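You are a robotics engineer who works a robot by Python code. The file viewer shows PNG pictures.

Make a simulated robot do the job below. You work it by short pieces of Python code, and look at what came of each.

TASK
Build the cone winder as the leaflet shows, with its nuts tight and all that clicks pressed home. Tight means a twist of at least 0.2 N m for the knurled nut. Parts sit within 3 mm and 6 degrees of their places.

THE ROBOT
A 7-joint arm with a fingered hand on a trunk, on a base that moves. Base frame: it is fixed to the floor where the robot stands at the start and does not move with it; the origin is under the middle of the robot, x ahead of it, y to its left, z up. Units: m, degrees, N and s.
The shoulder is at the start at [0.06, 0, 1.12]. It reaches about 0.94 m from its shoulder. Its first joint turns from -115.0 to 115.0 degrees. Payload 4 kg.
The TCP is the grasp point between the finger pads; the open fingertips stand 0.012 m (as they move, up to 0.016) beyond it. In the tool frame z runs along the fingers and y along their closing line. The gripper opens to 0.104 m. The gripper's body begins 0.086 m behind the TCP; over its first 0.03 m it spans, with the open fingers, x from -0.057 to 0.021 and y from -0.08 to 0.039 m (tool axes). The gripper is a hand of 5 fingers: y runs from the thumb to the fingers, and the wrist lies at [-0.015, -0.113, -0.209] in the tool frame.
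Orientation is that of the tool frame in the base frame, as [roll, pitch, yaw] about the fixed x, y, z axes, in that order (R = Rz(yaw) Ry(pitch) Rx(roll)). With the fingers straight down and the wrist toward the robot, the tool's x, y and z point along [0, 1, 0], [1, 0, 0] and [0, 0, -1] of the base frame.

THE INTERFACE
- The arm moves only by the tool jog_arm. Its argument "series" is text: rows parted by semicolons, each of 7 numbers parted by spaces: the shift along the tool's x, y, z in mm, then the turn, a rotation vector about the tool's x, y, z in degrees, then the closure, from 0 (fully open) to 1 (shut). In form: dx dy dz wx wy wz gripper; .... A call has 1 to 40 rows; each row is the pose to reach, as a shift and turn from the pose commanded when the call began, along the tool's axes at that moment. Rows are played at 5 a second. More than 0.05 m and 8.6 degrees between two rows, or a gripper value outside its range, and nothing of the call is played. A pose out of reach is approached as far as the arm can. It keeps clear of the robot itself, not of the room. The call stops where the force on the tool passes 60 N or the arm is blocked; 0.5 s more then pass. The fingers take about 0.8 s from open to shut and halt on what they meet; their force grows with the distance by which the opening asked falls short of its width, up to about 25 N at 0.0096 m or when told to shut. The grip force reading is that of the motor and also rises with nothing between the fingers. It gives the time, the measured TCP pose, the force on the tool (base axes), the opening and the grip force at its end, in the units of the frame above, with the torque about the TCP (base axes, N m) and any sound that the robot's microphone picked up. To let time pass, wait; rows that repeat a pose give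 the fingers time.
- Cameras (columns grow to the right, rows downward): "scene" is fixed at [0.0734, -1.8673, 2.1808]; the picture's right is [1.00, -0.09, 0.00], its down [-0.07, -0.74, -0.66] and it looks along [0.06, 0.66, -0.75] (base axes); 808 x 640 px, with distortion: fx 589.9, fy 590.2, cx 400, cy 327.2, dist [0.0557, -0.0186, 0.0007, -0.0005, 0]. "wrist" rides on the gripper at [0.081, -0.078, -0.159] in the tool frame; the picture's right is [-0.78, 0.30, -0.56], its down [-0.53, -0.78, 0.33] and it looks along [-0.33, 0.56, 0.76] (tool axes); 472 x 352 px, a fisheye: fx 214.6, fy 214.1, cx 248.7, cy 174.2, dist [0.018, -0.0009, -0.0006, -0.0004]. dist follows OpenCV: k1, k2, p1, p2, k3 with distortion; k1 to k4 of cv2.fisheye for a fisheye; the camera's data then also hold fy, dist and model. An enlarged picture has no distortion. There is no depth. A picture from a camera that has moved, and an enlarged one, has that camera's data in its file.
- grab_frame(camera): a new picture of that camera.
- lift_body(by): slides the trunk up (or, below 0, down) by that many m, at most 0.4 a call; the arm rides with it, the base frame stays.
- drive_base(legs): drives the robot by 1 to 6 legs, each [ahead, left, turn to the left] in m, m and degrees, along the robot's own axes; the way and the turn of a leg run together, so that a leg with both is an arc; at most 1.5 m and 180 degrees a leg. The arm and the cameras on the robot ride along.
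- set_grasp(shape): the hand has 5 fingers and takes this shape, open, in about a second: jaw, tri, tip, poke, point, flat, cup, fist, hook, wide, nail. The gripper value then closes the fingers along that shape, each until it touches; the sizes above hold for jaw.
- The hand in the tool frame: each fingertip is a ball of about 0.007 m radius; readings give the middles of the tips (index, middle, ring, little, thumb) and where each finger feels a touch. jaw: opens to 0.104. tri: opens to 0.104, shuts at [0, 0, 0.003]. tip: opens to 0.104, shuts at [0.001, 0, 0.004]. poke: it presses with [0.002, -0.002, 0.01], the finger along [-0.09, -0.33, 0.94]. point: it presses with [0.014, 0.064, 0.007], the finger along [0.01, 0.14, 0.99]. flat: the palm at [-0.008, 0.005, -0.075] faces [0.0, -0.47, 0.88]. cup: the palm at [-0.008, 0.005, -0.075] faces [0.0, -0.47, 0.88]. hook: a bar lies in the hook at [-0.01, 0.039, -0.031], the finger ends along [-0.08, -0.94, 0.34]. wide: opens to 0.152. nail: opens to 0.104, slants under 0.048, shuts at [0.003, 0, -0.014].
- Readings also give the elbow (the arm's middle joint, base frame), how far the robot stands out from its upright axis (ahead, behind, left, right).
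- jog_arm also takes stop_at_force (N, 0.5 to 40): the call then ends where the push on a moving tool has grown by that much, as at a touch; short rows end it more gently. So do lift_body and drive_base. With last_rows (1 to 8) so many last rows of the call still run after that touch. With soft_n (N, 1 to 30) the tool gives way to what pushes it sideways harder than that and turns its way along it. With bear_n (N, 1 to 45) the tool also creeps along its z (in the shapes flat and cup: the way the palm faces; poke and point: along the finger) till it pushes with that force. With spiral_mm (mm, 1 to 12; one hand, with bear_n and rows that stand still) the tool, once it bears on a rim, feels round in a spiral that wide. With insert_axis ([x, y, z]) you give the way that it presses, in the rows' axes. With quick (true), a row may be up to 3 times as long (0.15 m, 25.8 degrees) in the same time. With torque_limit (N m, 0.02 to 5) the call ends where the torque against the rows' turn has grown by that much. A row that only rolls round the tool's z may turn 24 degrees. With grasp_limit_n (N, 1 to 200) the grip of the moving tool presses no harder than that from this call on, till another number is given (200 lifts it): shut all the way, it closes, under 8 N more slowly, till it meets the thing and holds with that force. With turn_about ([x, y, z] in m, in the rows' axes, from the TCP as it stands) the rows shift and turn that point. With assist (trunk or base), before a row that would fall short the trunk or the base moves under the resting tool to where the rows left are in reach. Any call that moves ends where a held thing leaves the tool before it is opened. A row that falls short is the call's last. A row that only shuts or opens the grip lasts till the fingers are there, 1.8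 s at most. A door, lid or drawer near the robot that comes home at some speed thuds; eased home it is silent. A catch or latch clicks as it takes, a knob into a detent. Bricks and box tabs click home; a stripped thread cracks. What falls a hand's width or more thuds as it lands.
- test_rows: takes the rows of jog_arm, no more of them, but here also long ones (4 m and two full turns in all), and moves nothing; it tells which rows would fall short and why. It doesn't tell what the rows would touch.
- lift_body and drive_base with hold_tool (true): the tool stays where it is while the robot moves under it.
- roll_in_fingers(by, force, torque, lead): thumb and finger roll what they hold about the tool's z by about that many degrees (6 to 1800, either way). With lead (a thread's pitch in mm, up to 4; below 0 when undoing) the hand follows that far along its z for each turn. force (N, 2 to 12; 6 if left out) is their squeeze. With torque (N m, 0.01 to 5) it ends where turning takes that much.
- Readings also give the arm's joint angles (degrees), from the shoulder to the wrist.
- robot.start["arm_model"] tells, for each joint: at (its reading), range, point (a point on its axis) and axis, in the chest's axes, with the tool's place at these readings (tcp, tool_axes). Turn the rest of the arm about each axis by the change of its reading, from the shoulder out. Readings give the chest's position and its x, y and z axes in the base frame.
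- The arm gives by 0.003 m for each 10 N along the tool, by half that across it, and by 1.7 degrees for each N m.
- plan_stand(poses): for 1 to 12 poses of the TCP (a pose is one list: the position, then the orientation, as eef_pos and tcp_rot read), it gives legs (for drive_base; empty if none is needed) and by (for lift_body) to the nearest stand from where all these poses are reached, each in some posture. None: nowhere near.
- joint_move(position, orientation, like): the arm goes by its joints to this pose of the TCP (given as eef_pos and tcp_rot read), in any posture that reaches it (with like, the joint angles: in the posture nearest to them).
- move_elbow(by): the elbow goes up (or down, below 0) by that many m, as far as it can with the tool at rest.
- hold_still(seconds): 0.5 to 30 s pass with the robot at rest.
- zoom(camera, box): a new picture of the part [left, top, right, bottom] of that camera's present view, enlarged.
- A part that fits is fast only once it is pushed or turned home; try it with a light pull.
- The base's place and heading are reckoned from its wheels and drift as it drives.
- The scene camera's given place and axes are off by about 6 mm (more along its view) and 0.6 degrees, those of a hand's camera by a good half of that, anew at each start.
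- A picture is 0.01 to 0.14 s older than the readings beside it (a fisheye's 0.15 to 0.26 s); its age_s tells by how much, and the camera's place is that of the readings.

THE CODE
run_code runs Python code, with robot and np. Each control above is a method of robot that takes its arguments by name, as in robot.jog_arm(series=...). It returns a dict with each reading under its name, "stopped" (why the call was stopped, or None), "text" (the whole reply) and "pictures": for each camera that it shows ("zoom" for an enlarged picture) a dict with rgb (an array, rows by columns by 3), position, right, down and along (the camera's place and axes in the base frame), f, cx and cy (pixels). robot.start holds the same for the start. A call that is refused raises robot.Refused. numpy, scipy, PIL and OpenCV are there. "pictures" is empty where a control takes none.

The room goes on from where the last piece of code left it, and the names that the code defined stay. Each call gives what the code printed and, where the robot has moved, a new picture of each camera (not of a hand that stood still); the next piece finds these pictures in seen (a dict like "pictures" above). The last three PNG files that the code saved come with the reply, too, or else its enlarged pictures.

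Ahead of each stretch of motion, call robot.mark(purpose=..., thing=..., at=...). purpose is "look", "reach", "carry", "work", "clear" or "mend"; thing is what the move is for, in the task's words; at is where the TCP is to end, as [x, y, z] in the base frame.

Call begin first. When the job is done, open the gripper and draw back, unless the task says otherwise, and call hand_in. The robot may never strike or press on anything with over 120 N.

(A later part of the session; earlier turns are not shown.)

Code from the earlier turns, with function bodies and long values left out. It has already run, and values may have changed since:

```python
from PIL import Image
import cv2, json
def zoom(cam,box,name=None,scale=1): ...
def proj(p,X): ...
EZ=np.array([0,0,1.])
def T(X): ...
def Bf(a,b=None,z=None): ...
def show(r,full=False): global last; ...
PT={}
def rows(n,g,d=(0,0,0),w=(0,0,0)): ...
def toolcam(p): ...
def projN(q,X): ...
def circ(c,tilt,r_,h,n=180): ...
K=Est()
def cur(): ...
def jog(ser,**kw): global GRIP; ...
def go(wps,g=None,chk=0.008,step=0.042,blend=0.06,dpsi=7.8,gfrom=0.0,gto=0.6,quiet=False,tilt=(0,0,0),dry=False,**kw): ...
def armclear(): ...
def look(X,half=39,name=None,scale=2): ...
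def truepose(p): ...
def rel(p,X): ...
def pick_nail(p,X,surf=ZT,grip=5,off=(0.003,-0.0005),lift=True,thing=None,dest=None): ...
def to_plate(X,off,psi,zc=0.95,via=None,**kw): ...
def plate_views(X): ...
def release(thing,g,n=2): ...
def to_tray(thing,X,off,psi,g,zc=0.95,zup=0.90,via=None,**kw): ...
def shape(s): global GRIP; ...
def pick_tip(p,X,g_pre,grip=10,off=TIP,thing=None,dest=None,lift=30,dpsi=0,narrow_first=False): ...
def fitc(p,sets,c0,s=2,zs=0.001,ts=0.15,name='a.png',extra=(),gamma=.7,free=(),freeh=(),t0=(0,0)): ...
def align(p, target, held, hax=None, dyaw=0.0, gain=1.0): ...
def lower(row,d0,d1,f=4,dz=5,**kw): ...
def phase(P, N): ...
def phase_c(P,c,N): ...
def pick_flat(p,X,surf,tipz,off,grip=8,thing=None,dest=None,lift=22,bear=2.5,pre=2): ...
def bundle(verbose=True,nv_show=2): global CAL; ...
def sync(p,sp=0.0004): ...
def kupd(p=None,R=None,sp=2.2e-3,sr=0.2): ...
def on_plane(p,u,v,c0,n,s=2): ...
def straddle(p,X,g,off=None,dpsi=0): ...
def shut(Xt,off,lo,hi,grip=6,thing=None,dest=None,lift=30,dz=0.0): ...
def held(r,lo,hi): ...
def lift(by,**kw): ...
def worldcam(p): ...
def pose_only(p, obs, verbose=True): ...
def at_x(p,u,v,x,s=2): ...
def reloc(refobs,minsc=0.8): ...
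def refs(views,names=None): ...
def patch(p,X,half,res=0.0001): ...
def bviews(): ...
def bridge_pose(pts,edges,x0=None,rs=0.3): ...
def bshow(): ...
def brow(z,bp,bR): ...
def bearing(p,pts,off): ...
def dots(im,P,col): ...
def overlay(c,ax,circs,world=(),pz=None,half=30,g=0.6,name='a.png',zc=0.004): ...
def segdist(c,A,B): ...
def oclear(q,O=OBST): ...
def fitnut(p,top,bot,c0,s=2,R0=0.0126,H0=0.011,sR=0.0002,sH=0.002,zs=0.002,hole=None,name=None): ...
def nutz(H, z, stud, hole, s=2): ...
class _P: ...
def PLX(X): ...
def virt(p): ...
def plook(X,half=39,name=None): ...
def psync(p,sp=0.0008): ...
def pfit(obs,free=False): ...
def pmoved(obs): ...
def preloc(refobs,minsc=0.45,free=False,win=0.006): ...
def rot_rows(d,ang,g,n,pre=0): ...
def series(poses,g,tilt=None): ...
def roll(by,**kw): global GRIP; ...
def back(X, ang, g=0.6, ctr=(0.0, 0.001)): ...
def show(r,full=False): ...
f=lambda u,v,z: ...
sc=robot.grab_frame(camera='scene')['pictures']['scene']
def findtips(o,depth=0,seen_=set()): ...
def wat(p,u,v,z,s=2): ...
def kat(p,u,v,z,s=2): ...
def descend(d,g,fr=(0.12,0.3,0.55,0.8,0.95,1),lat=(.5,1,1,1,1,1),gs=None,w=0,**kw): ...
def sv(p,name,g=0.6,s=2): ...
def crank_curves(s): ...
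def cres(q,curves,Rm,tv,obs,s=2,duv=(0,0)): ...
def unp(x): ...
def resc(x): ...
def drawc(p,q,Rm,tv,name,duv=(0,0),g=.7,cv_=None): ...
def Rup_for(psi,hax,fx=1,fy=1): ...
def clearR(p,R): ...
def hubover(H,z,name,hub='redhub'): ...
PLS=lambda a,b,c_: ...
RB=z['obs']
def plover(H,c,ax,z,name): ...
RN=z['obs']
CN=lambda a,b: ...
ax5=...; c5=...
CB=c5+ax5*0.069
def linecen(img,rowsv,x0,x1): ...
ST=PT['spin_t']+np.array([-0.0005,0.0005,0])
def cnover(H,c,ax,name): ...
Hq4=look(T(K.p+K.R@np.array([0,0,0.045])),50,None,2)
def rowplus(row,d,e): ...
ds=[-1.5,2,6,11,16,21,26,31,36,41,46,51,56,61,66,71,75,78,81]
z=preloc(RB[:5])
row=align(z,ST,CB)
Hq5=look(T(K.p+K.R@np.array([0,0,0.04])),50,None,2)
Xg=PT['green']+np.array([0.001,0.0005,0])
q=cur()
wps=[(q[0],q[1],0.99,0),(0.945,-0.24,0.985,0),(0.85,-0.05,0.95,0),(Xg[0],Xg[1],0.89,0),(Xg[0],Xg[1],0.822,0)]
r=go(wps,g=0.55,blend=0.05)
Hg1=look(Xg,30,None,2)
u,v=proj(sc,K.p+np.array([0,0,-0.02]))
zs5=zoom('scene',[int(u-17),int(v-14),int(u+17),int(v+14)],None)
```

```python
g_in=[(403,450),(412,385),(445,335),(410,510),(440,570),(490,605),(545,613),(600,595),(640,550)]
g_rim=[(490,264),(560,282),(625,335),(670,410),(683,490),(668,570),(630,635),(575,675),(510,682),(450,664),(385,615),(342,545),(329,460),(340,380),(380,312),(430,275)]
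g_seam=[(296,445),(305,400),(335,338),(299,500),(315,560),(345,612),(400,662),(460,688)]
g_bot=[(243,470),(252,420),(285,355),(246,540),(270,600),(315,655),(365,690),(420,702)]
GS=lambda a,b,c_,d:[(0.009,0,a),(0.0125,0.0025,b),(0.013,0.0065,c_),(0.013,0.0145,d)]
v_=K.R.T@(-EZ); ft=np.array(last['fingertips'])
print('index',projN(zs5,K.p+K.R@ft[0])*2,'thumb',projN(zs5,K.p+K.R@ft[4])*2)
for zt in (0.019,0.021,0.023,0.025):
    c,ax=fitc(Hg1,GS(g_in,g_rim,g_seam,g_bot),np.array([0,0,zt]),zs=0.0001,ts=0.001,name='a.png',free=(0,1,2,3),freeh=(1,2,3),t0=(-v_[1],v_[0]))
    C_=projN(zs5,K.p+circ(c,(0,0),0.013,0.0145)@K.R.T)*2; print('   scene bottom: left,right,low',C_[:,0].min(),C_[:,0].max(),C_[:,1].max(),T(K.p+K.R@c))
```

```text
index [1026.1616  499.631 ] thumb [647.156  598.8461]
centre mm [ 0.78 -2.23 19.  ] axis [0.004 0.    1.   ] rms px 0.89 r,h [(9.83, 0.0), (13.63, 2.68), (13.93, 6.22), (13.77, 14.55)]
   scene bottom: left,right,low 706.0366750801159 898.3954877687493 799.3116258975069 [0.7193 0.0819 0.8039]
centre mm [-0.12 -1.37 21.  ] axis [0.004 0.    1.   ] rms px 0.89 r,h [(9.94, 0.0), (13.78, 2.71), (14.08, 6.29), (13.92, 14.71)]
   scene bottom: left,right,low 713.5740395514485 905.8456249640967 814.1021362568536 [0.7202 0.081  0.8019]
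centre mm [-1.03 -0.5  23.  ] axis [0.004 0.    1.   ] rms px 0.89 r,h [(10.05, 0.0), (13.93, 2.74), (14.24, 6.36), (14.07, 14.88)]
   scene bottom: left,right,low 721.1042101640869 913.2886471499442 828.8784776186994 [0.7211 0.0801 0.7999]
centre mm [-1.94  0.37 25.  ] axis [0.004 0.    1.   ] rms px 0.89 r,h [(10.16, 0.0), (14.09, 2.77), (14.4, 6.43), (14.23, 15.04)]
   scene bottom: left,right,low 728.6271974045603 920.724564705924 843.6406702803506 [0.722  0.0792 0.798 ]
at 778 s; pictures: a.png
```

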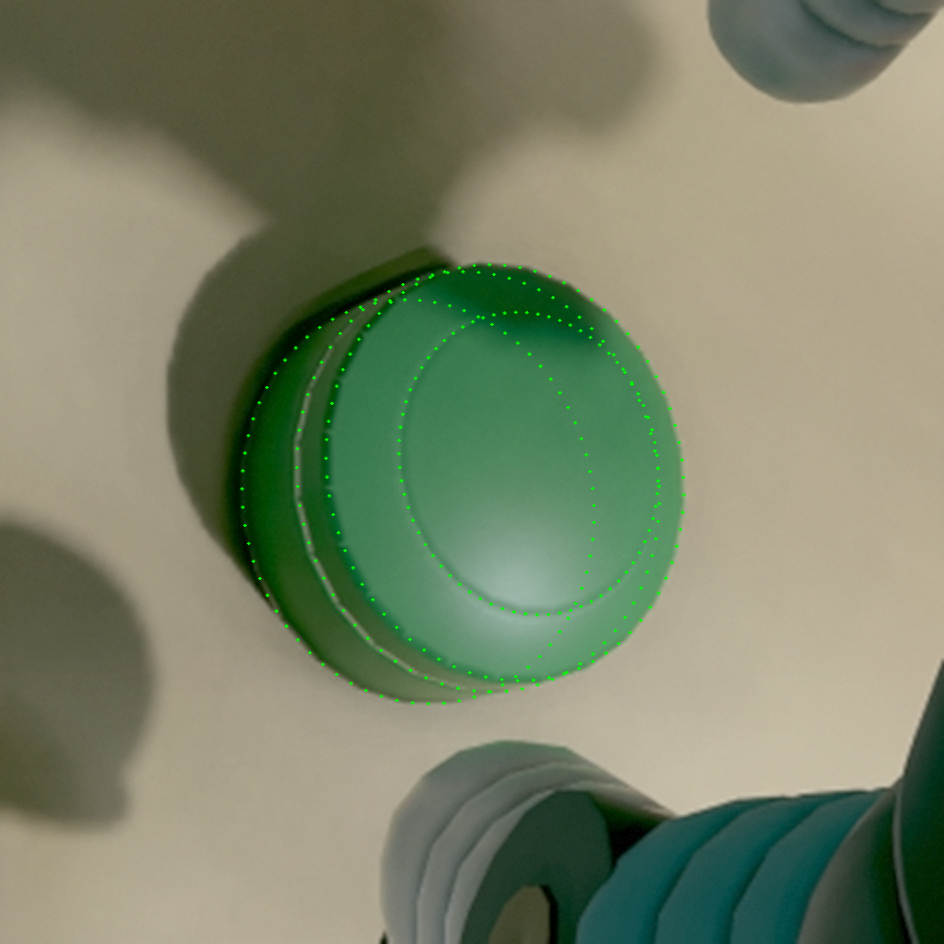

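```python
r=descend((0.0,-0.8,21.6),0.59,fr=(0.3,0.65,0.9,1),lat=(1,1,1,1))
GC=[(0.0099,0),(0.01374,0.0027),(0.01404,0.00627),(0.0139,0.01468)]
Hg2=overlay(np.array([0.0,-0.0008,-0.0013]),np.array([0.004,0,1]),GC,half=30,name='a.png')
```

```text
t 779.2 T [0.7202 0.0817 0.8041] psi -0.0 zax [-0.    -0.005] F [-0.4 -0.6  0.4] M [0.02 0.   0.01] op 0.0427 gf 0.1 stop None
   est [0.7207 0.0813 0.8019 0.0762] innov mm [-0.6  0.6  2.8]
    [[0.0006, 0.0281, 0.0042], [-0.0096, -0.0041, -0.0469], [-0.0255, -0.0072, -0.0544], [-0.0352, -0.0079, -0.0623], [0.0003, -0.029, 0.0034]] None
at 779 s; pictures: scene, wrist, a.png
```

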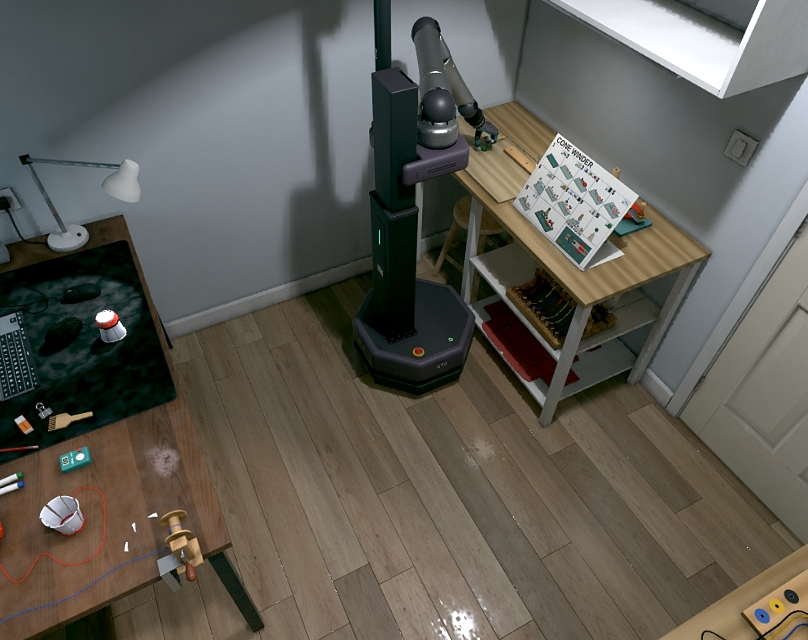

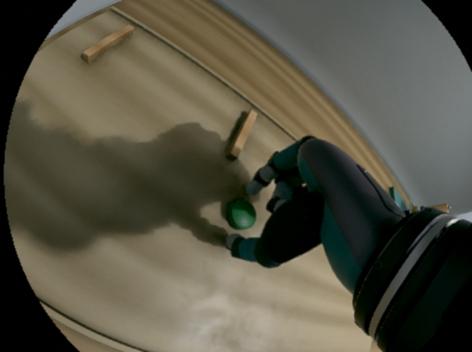

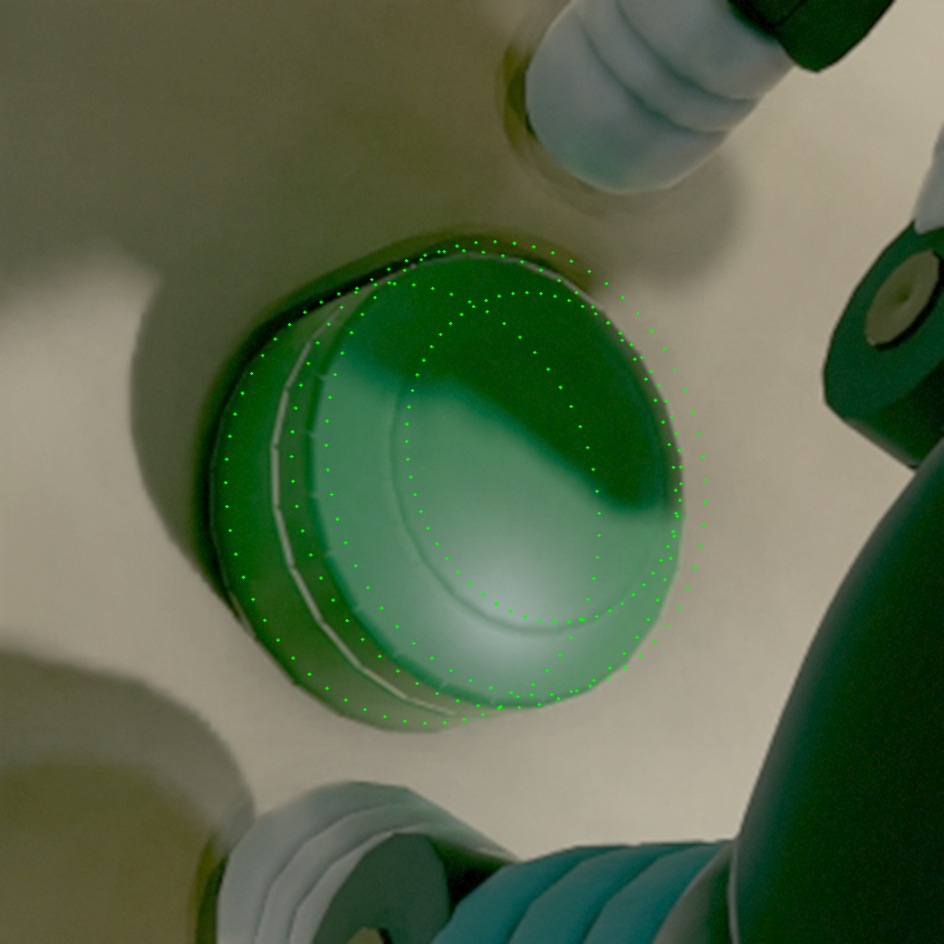

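```python
g2=[[(392,450),(400,385),(402,520),(435,580),(490,622),(545,631),(600,615),(640,580)],[(500,258),(560,275),(625,335),(668,420),(684,510),(670,595),(630,660),(575,697),(510,706),(445,686),(375,632),(328,555),(313,450),(322,380)],[(275,460),(283,395),(305,340),(280,525),(298,585),(335,640),(395,690),(450,714)],[(211,490),(222,420),(255,355),(215,560),(245,630),(290,680),(340,714),(400,731)]]
cg,axg=fitc(Hg2,[(r_,h,P_) for (r_,h),P_ in zip(GC,g2)],np.array([0,0,0.0005]),zs=0.002,ts=0.001,name='a.png',t0=(-v_[1],v_[0]))
dz=float(np.clip(cg[2]*1000+1.3,0,2.5)); dx=cg[0]*1000-0.4; dx=dx if abs(dx)>0.7 else 0; print(dx,dz)
r=jog('%.2f 0 %.2f 0 0 0 0.62; '%(dx,dz)+rows(2,1.0,(dx,0,dz)),grasp_limit_n=6); print(r['fingertips'],r.get('touch'),held(r,0.022,0.034))
Hg3=overlay(np.array([0.0004,-0.0005,-0.0013]),np.array([0.004,0,1]),GC,half=30,name='a.png')
```

```text
centre mm [-0.23 -1.05  0.92] axis [0.004 0.    1.   ] rms px 0.99 r,h [(9.9, 0.0), (13.74, 2.7), (14.04, 6.27), (13.9, 14.68)]
0 2.2151126246091835
t 780.9 T [0.7194 0.0813 0.8012] psi -0.0 zax [-0.    -0.005] F [0.1 0.1 0. ] M [-0.04 -0.   -0.01] op 0.0258 gf 6.1 stop None
   est [0.7203 0.0813 0.8001 0.0426] innov mm [-1.1  0.   1.3]
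[[0.0005, 0.0185, 0.0045], [-0.0097, -0.0034, -0.0521], [-0.0258, -0.0074, -0.0602], [-0.0365, -0.007, -0.0665], [-0.0001, -0.0204, 0.003]] [[0.0003, 0.0129, 0.0042], None, None, None, [-0.0003, -0.014, 0.0029]] True
at 781 s; pictures: scene, wrist, a.png
```

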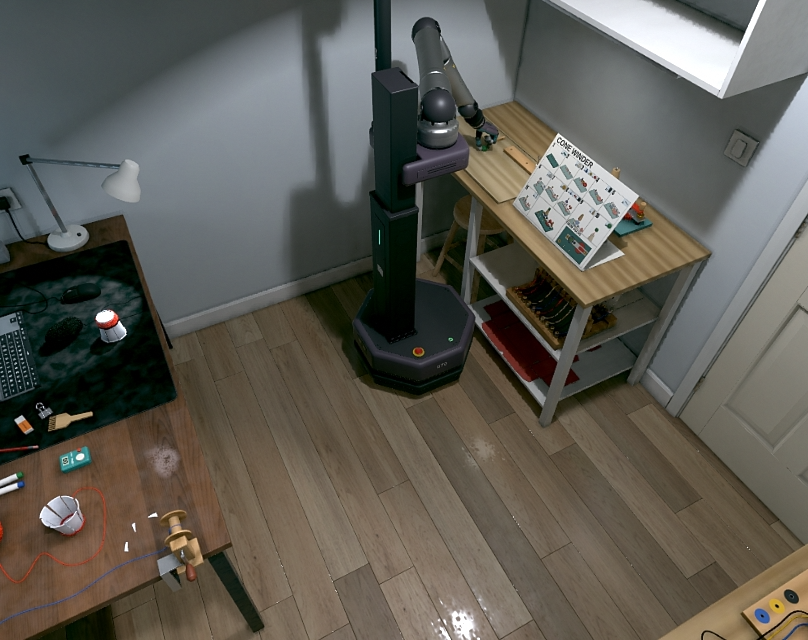

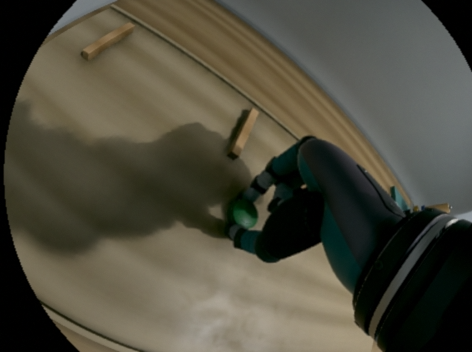

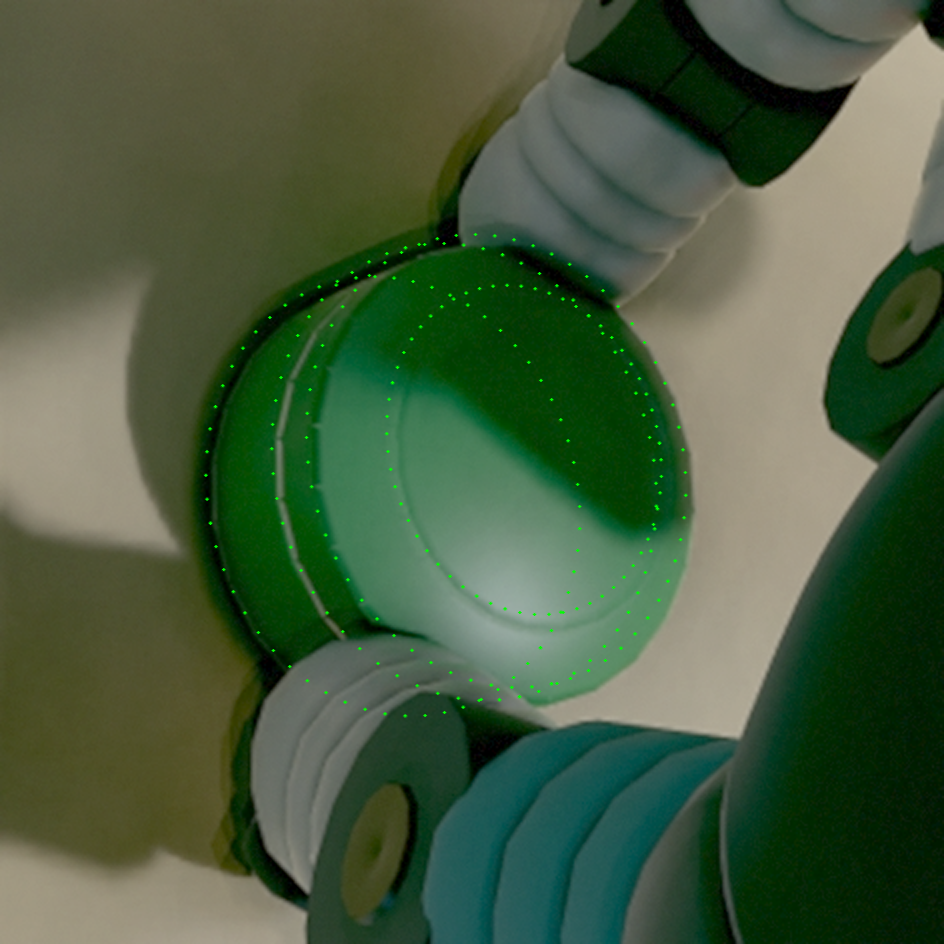

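```python
Xt=PLX(PT['spin_t']); pe=np.array([Xt[0]+0.001,Xt[1]+0.001,Xt[2]+0.0133+0.011]); print(pe)
robot.mark(purpose='carry',thing='green cap',at=Bf(Xt[0],Xt[1],0.937).tolist())
q=cur(); wps=[(q[0],q[1],0.87,0),(0.85,-0.04,0.95,0),(0.95,-0.25,0.985,0),(pe[0],pe[1]+0.004,0.985,0),(pe[0],pe[1],pe[2],0)]
r=go(wps,step=0.04,blend=0.05); print(r['fingertips'],r.get('touch'))
z=preloc(RN,free=True); RG=z['obs']
Hg4=overlay(np.array([-0.0003,-0.001,-0.0013]),np.array([0.004,0,1]),GC,half=34,name='a.png',zc=0.015); sv(Hg4,'c.png',0.7)
u,v=proj(sc,K.p+np.array([0,0,-0.02]))
zs6=zoom('scene',[int(u-17),int(v-14),int(u+17),int(v+14)],None); sv(zs6,'b.png',0.7)
```

```text
[ 0.954  -0.4324  0.9563]
rows 19 min leaf/back/left/cup/reach [0.081 0.061 0.195 0.061 0.112] [18 18  0 13 18]
t 786.2 T [ 0.9552 -0.4346  0.9551] psi -0.0 zax [-0.     0.007] F [ 0.   0.3 -0.3] M [-0.01  0.    0.01] op 0.0261 gf 6.3 stop None
   est [ 0.9544 -0.4331  0.9559 -0.0022] innov mm [ 1.2 -2.2 -1.2]
   q [37.9, 65.2, 27.7, 66.1, -17.0, 19.2, -18.3] elbow [ 0.5523 -0.4135  1.3644] ideal [ 0.5882 -0.3404  1.3811] armclear 0.098
[[-0.0008, 0.0177, 0.0038], [-0.0071, -0.0034, -0.0592], [-0.0248, -0.0032, -0.0652], [-0.0375, -0.0044, -0.0715], [-0.0001, -0.0205, 0.0019]] [[-0.0002, 0.0143, 0.0032], None, None, None, [-0.0001, -0.0135, 0.0023]]
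   pose E mm [-1.5 -1.1 -1.7] deg [-0.03  0.01 -0.06] {'cBL': 0.12, 'h1': 0.07, 'h2': 0.19, 'ten_t': 0.19, 'cFR': 0.0, 'sL_t': 0.11}
   plate moved mm [-1.1 -2.8  0. ] deg -0.45
   pose E mm [-0.  -0.  -1.7] deg [-0.03  0.01 -0.  ] {'cBL': 0.12, 'h1': 0.07, 'h2': 0.19, 'ten_t': 0.19, 'cFR': 0.0, 'sL_t': 0.11}
at 786 s; pictures: scene, wrist, a.png, c.png, b.png
```

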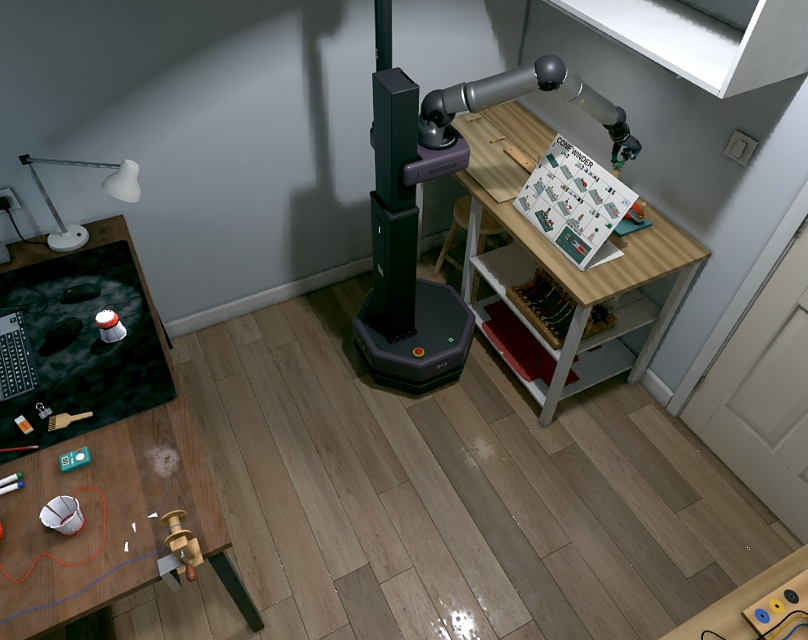

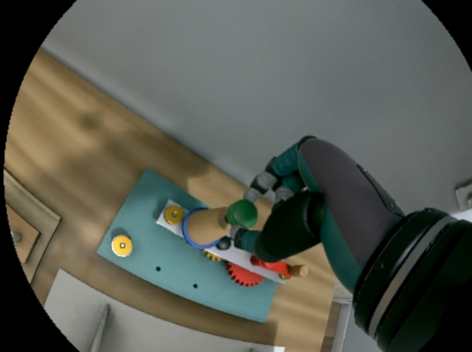

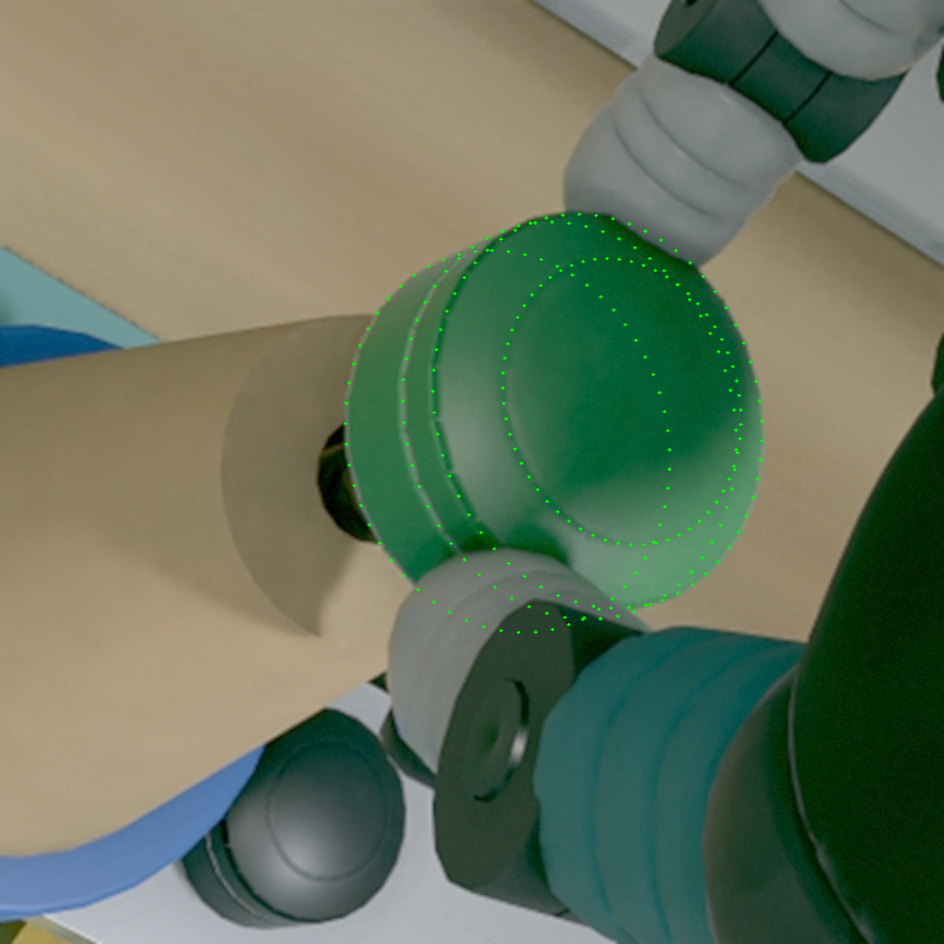

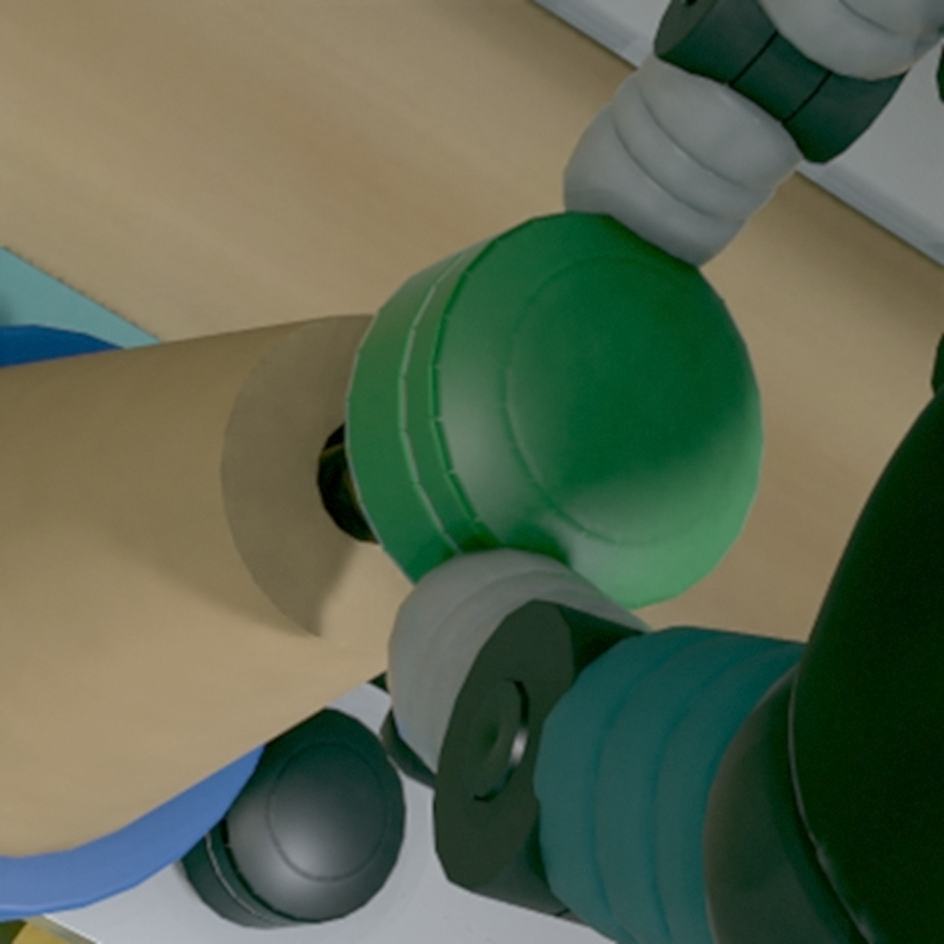

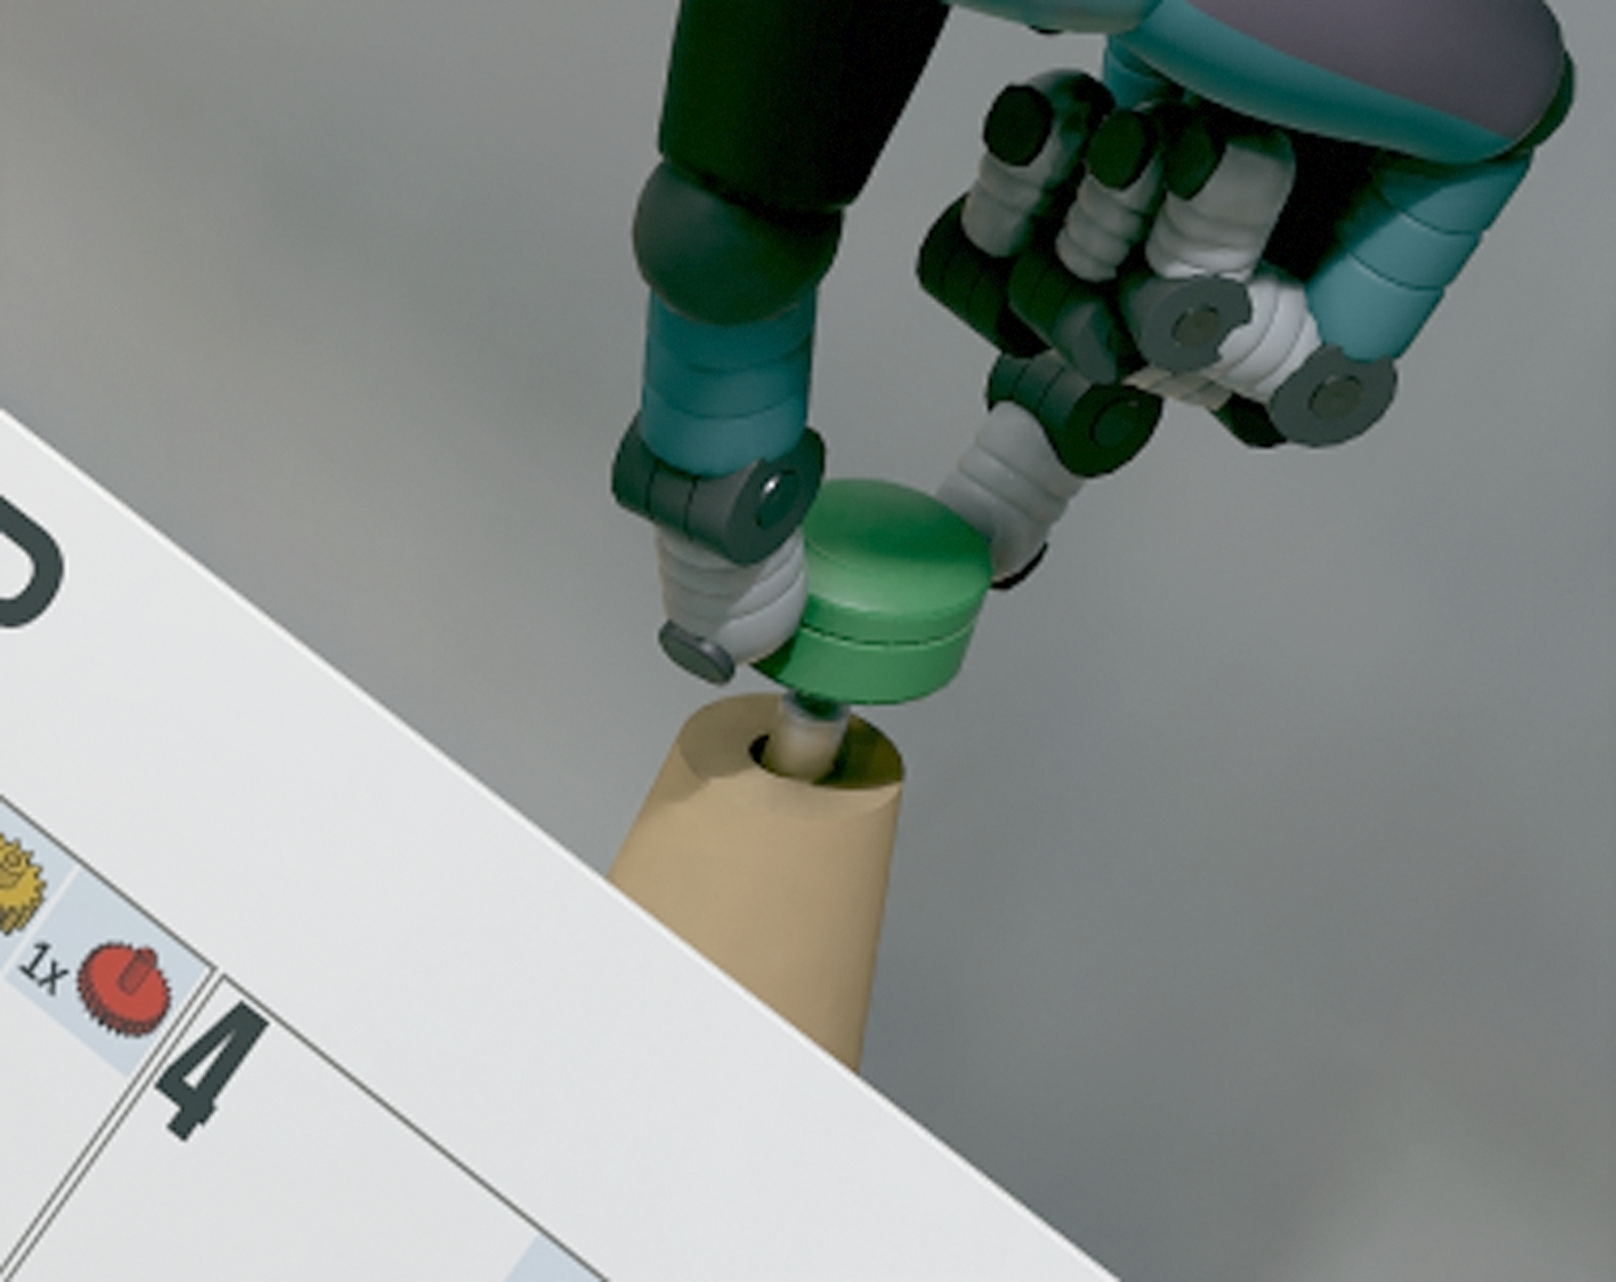

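```python
t_,R_=truepose(z); vz=R_.T@(-EZ)
ct0=rel(z,PT['spin_t']-np.array([0,0,0.0085])); print('nominal cone top',ct0*1000)
ct,_=fitc(Hg4,[(0.01285,0,[(221,470),(228,410),(250,368),(285,335),(330,316),(228,525),(250,575),(285,615),(315,635)]),(0.00485,0,[(317,478),(324,447),(338,428),(324,508),(345,533),(368,542)])],ct0,zs=0.001,ts=0.001,name='a.png',t0=(-vz[1],vz[0]))
GB_=np.array([-0.0003,-0.001,-0.0013])+np.array([0.004,0,1])*0.01468
im=cv2.resize((255*(zs6['rgb']/255.)**0.7).astype(np.uint8),None,fx=2,fy=2,interpolation=cv2.INTER_CUBIC)
Cb=projN(zs6,K.p+circ(GB_,(0,0),0.0139,0)@K.R.T)*2; print('cap bottom',Cb.mean(0),Cb[:,0].max(),Cb[:,1].max())
Cs=projN(zs6,K.p+circ(GB_,(0,0),0.01374,-0.01198)@K.R.T)*2; print('cap rim',Cs.mean(0),Cs[:,0].max(),Cs[:,1].max())
print('cone top',projN(zs6,K.p+K.R@ct)*2,'tip',projN(zs6,K.p+K.R@(ct-vz*0.0085))*2,'tip-1.3',projN(zs6,K.p+K.R@(ct-vz*0.0072))*2)
Image.fromarray(cv2.resize(im[560:860,640:1040],None,fx=3,fy=3,interpolation=cv2.INTER_CUBIC)).save('b.png')
```

```text
nominal cone top [ 0.5505 -2.1061 30.0696]
centre mm [ 2.19 -2.67 29.35] axis [-0.007 -0.001  1.   ] rms px 0.54 r,h [(12.85, 0.0), (4.85, 0.0)]
cap bottom [848.6461 608.1154] 970.6509121271738 676.2178130264783
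cap rim [877.1522 519.4715] 998.2777353629599 586.6985947847825
cone top [786.1318 718.0468] tip [805.7743 655.6427] tip-1.3 [802.7627 665.2103]
at 786 s; pictures: a.png, b.png
```

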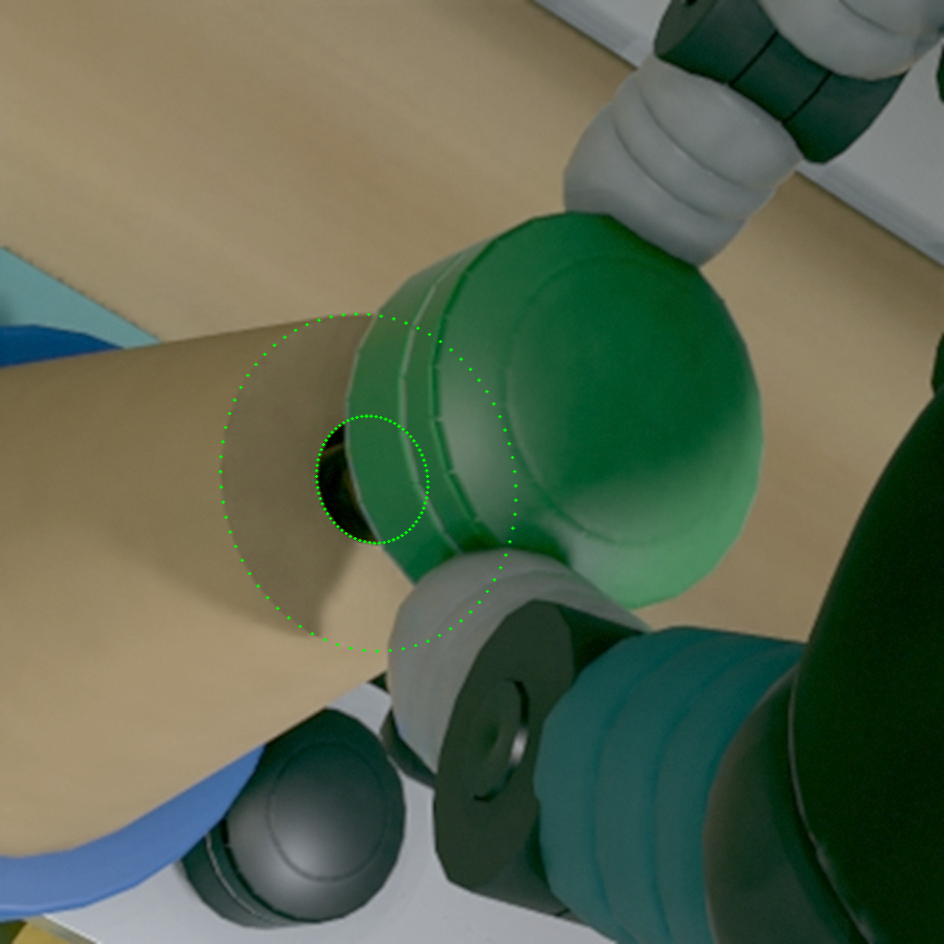

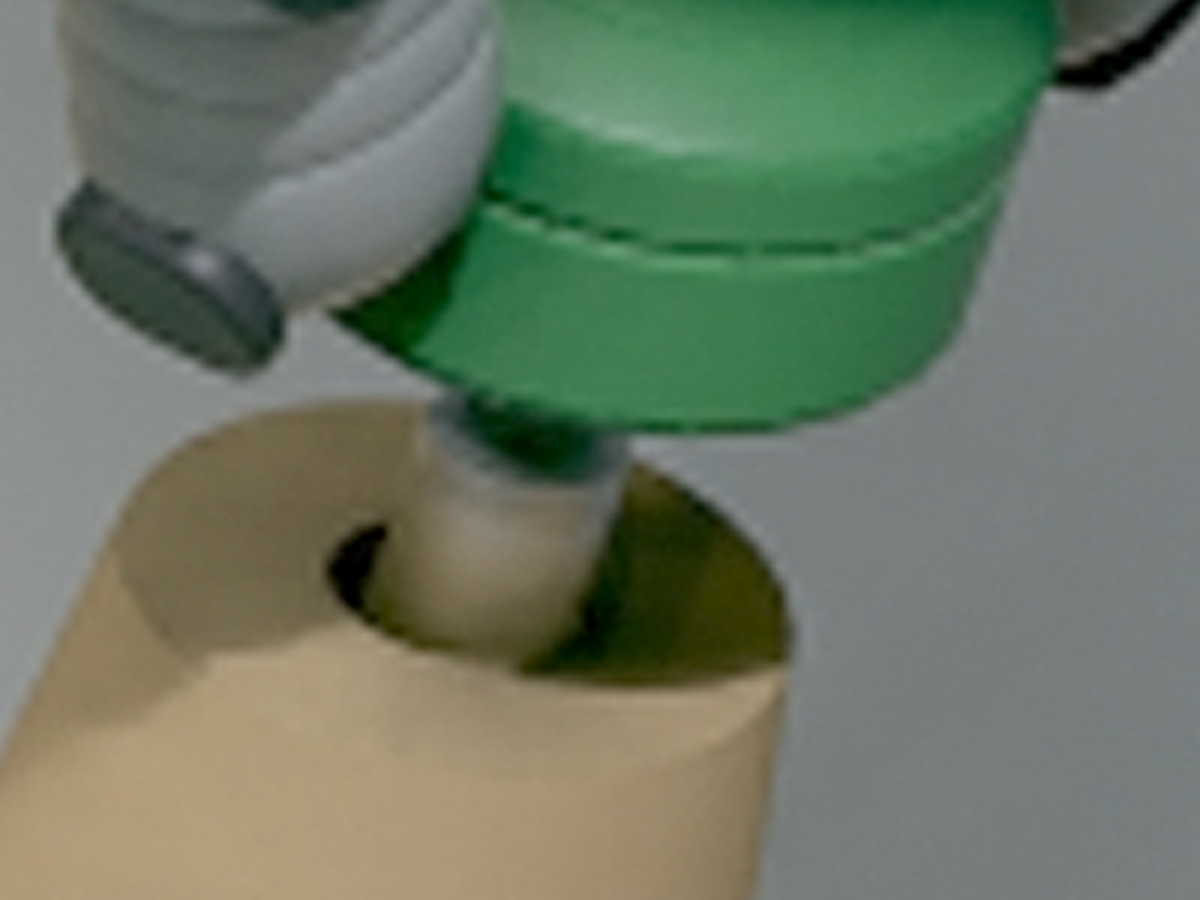

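```python
STg=T(t_+R_@np.array([0.00076,-0.00194,0.0226])); print(STg,PT['spin_t'])
row=align(z,STg,GB_)
r=jog(row(-5)+';'+row(-1.8))
z=preloc(RG); row=align(z,STg,GB_)
Hg5=overlay(np.array([-0.0003,-0.001,-0.0013]),np.array([0.004,0,1]),GC,half=34,name='a.png',zc=0.015)
```

```text
[ 0.9555 -0.4292  0.931 ] [ 0.9553 -0.4294  0.932 ]
gap 9.2 row at entry 1.00 -0.94 9.22 0.00 0.00 0.00 1.0000
t 786.9 T [ 0.9537 -0.4317  0.9475] psi -0.0 zax [-0.     0.007] F [ 0.1  0.1 -0.4] M [0.01 0.04 0.01] op 0.0261 gf 6.3 stop None
   est [ 0.9554 -0.432   0.9463  0.0641] innov mm [-2.   0.4  1.3]
   pose E mm [-1.2  1.1  0.8] deg [-0.03  0.02 -0.05] {'cBL': 0.11, 'h1': 0.08, 'h2': 0.14, 'ten_t': 0.17, 'cFR': 0.06, 'sL_t': 0.1}
gap 2.9 row at entry -1.42 1.06 2.91 0.00 0.00 0.00 1.0000
at 787 s; pictures: scene, wrist, a.png
```

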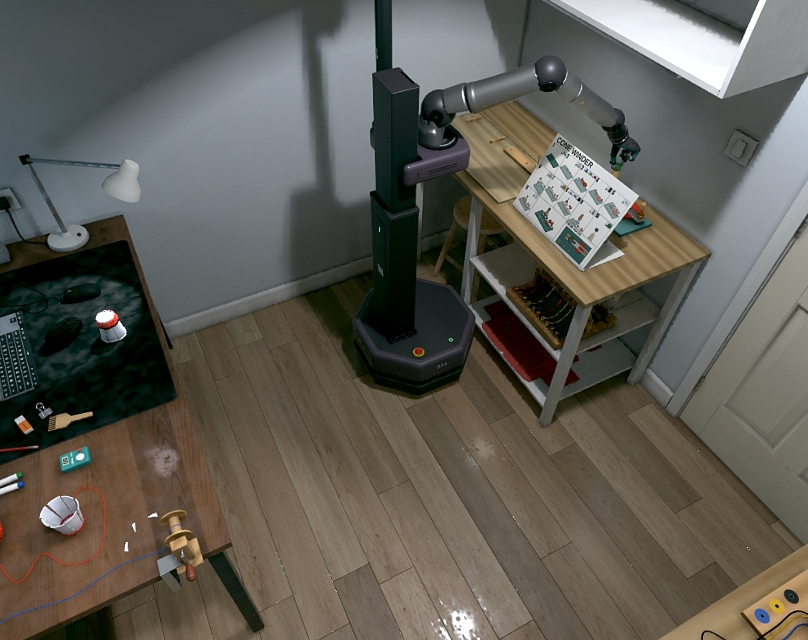

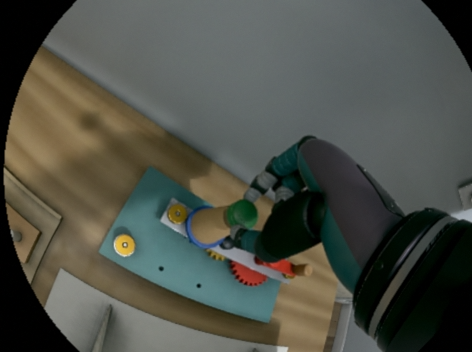

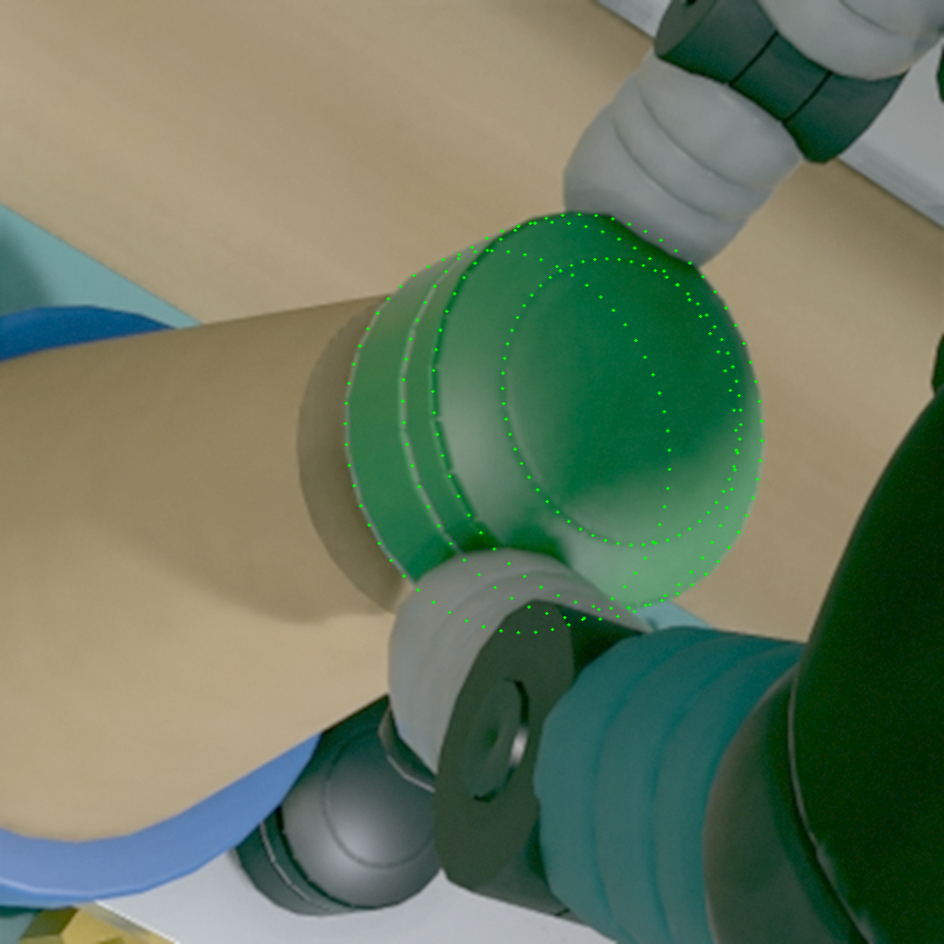

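```python
robot.mark(purpose='work',thing='green cap',at=(K.p-EZ*0.011).tolist())
ser='; '.join('%.2f %.2f %.2f 0 0 0 1'%(-0.7-0.007*d,0.5,d) for d in (1.0,3,5.5,8,10.5,13,15))
r=jog(ser,stop_at_force=6); print(r['fingertips'],r.get('touch'))
z=preloc(RG); row=align(z,STg,GB_)
Hg5=overlay(np.array([-0.0003,-0.001,-0.0013]),np.array([0.004,0,1]),GC,half=34,name='a.png',zc=0.015)
u,v=proj(sc,K.p+np.array([0,0,-0.02]))
zs6=zoom('scene',[int(u-17),int(v-14),int(u+17),int(v+14)],None); sv(zs6,'b.png',0.7)
```

```text
t 789.0 T [ 0.9555 -0.4311  0.9382] psi 0.1 zax [-0.     0.007] F [-0.1  0.1  1.5] M [-0.   -0.03 -0.04] op 0.0263 gf 6.7 stop stopped in row 7: the force on the tool changed by as much as was asked; the commanded pose now lies on the row's line, as far along as the tool got
   EXTRA {'stopped in row 7': "the force on the tool changed by as much as was asked; the commanded pose now lies on the row's line, as far along as the tool got"}
   est [ 0.9552 -0.4313  0.9381  0.099 ] innov mm [0.4 0.2 5.9]
[[-0.0008, 0.0177, 0.0038], [-0.0071, -0.0034, -0.0592], [-0.0248, -0.0032, -0.0652], [-0.0375, -0.0044, -0.0715], [-0.0001, -0.0205, 0.0019]] [[-0.0004, 0.0132, 0.0035], None, None, None, [-0.0001, -0.0151, 0.0026]]
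   pose E mm [ 0.9  0.9 -1. ] deg [ 0.02 -0.02 -0.  ] {'cBL': 0.1, 'h1': 0.17, 'h2': 0.11, 'ten_t': 0.14, 'cFR': 0.15, 'sL_t': 0.16}
gap -7.9 row at entry -0.91 -1.33 -7.94 0.00 0.00 0.00 1.0000
at 789 s; pictures: scene, wrist, a.png, b.png
```

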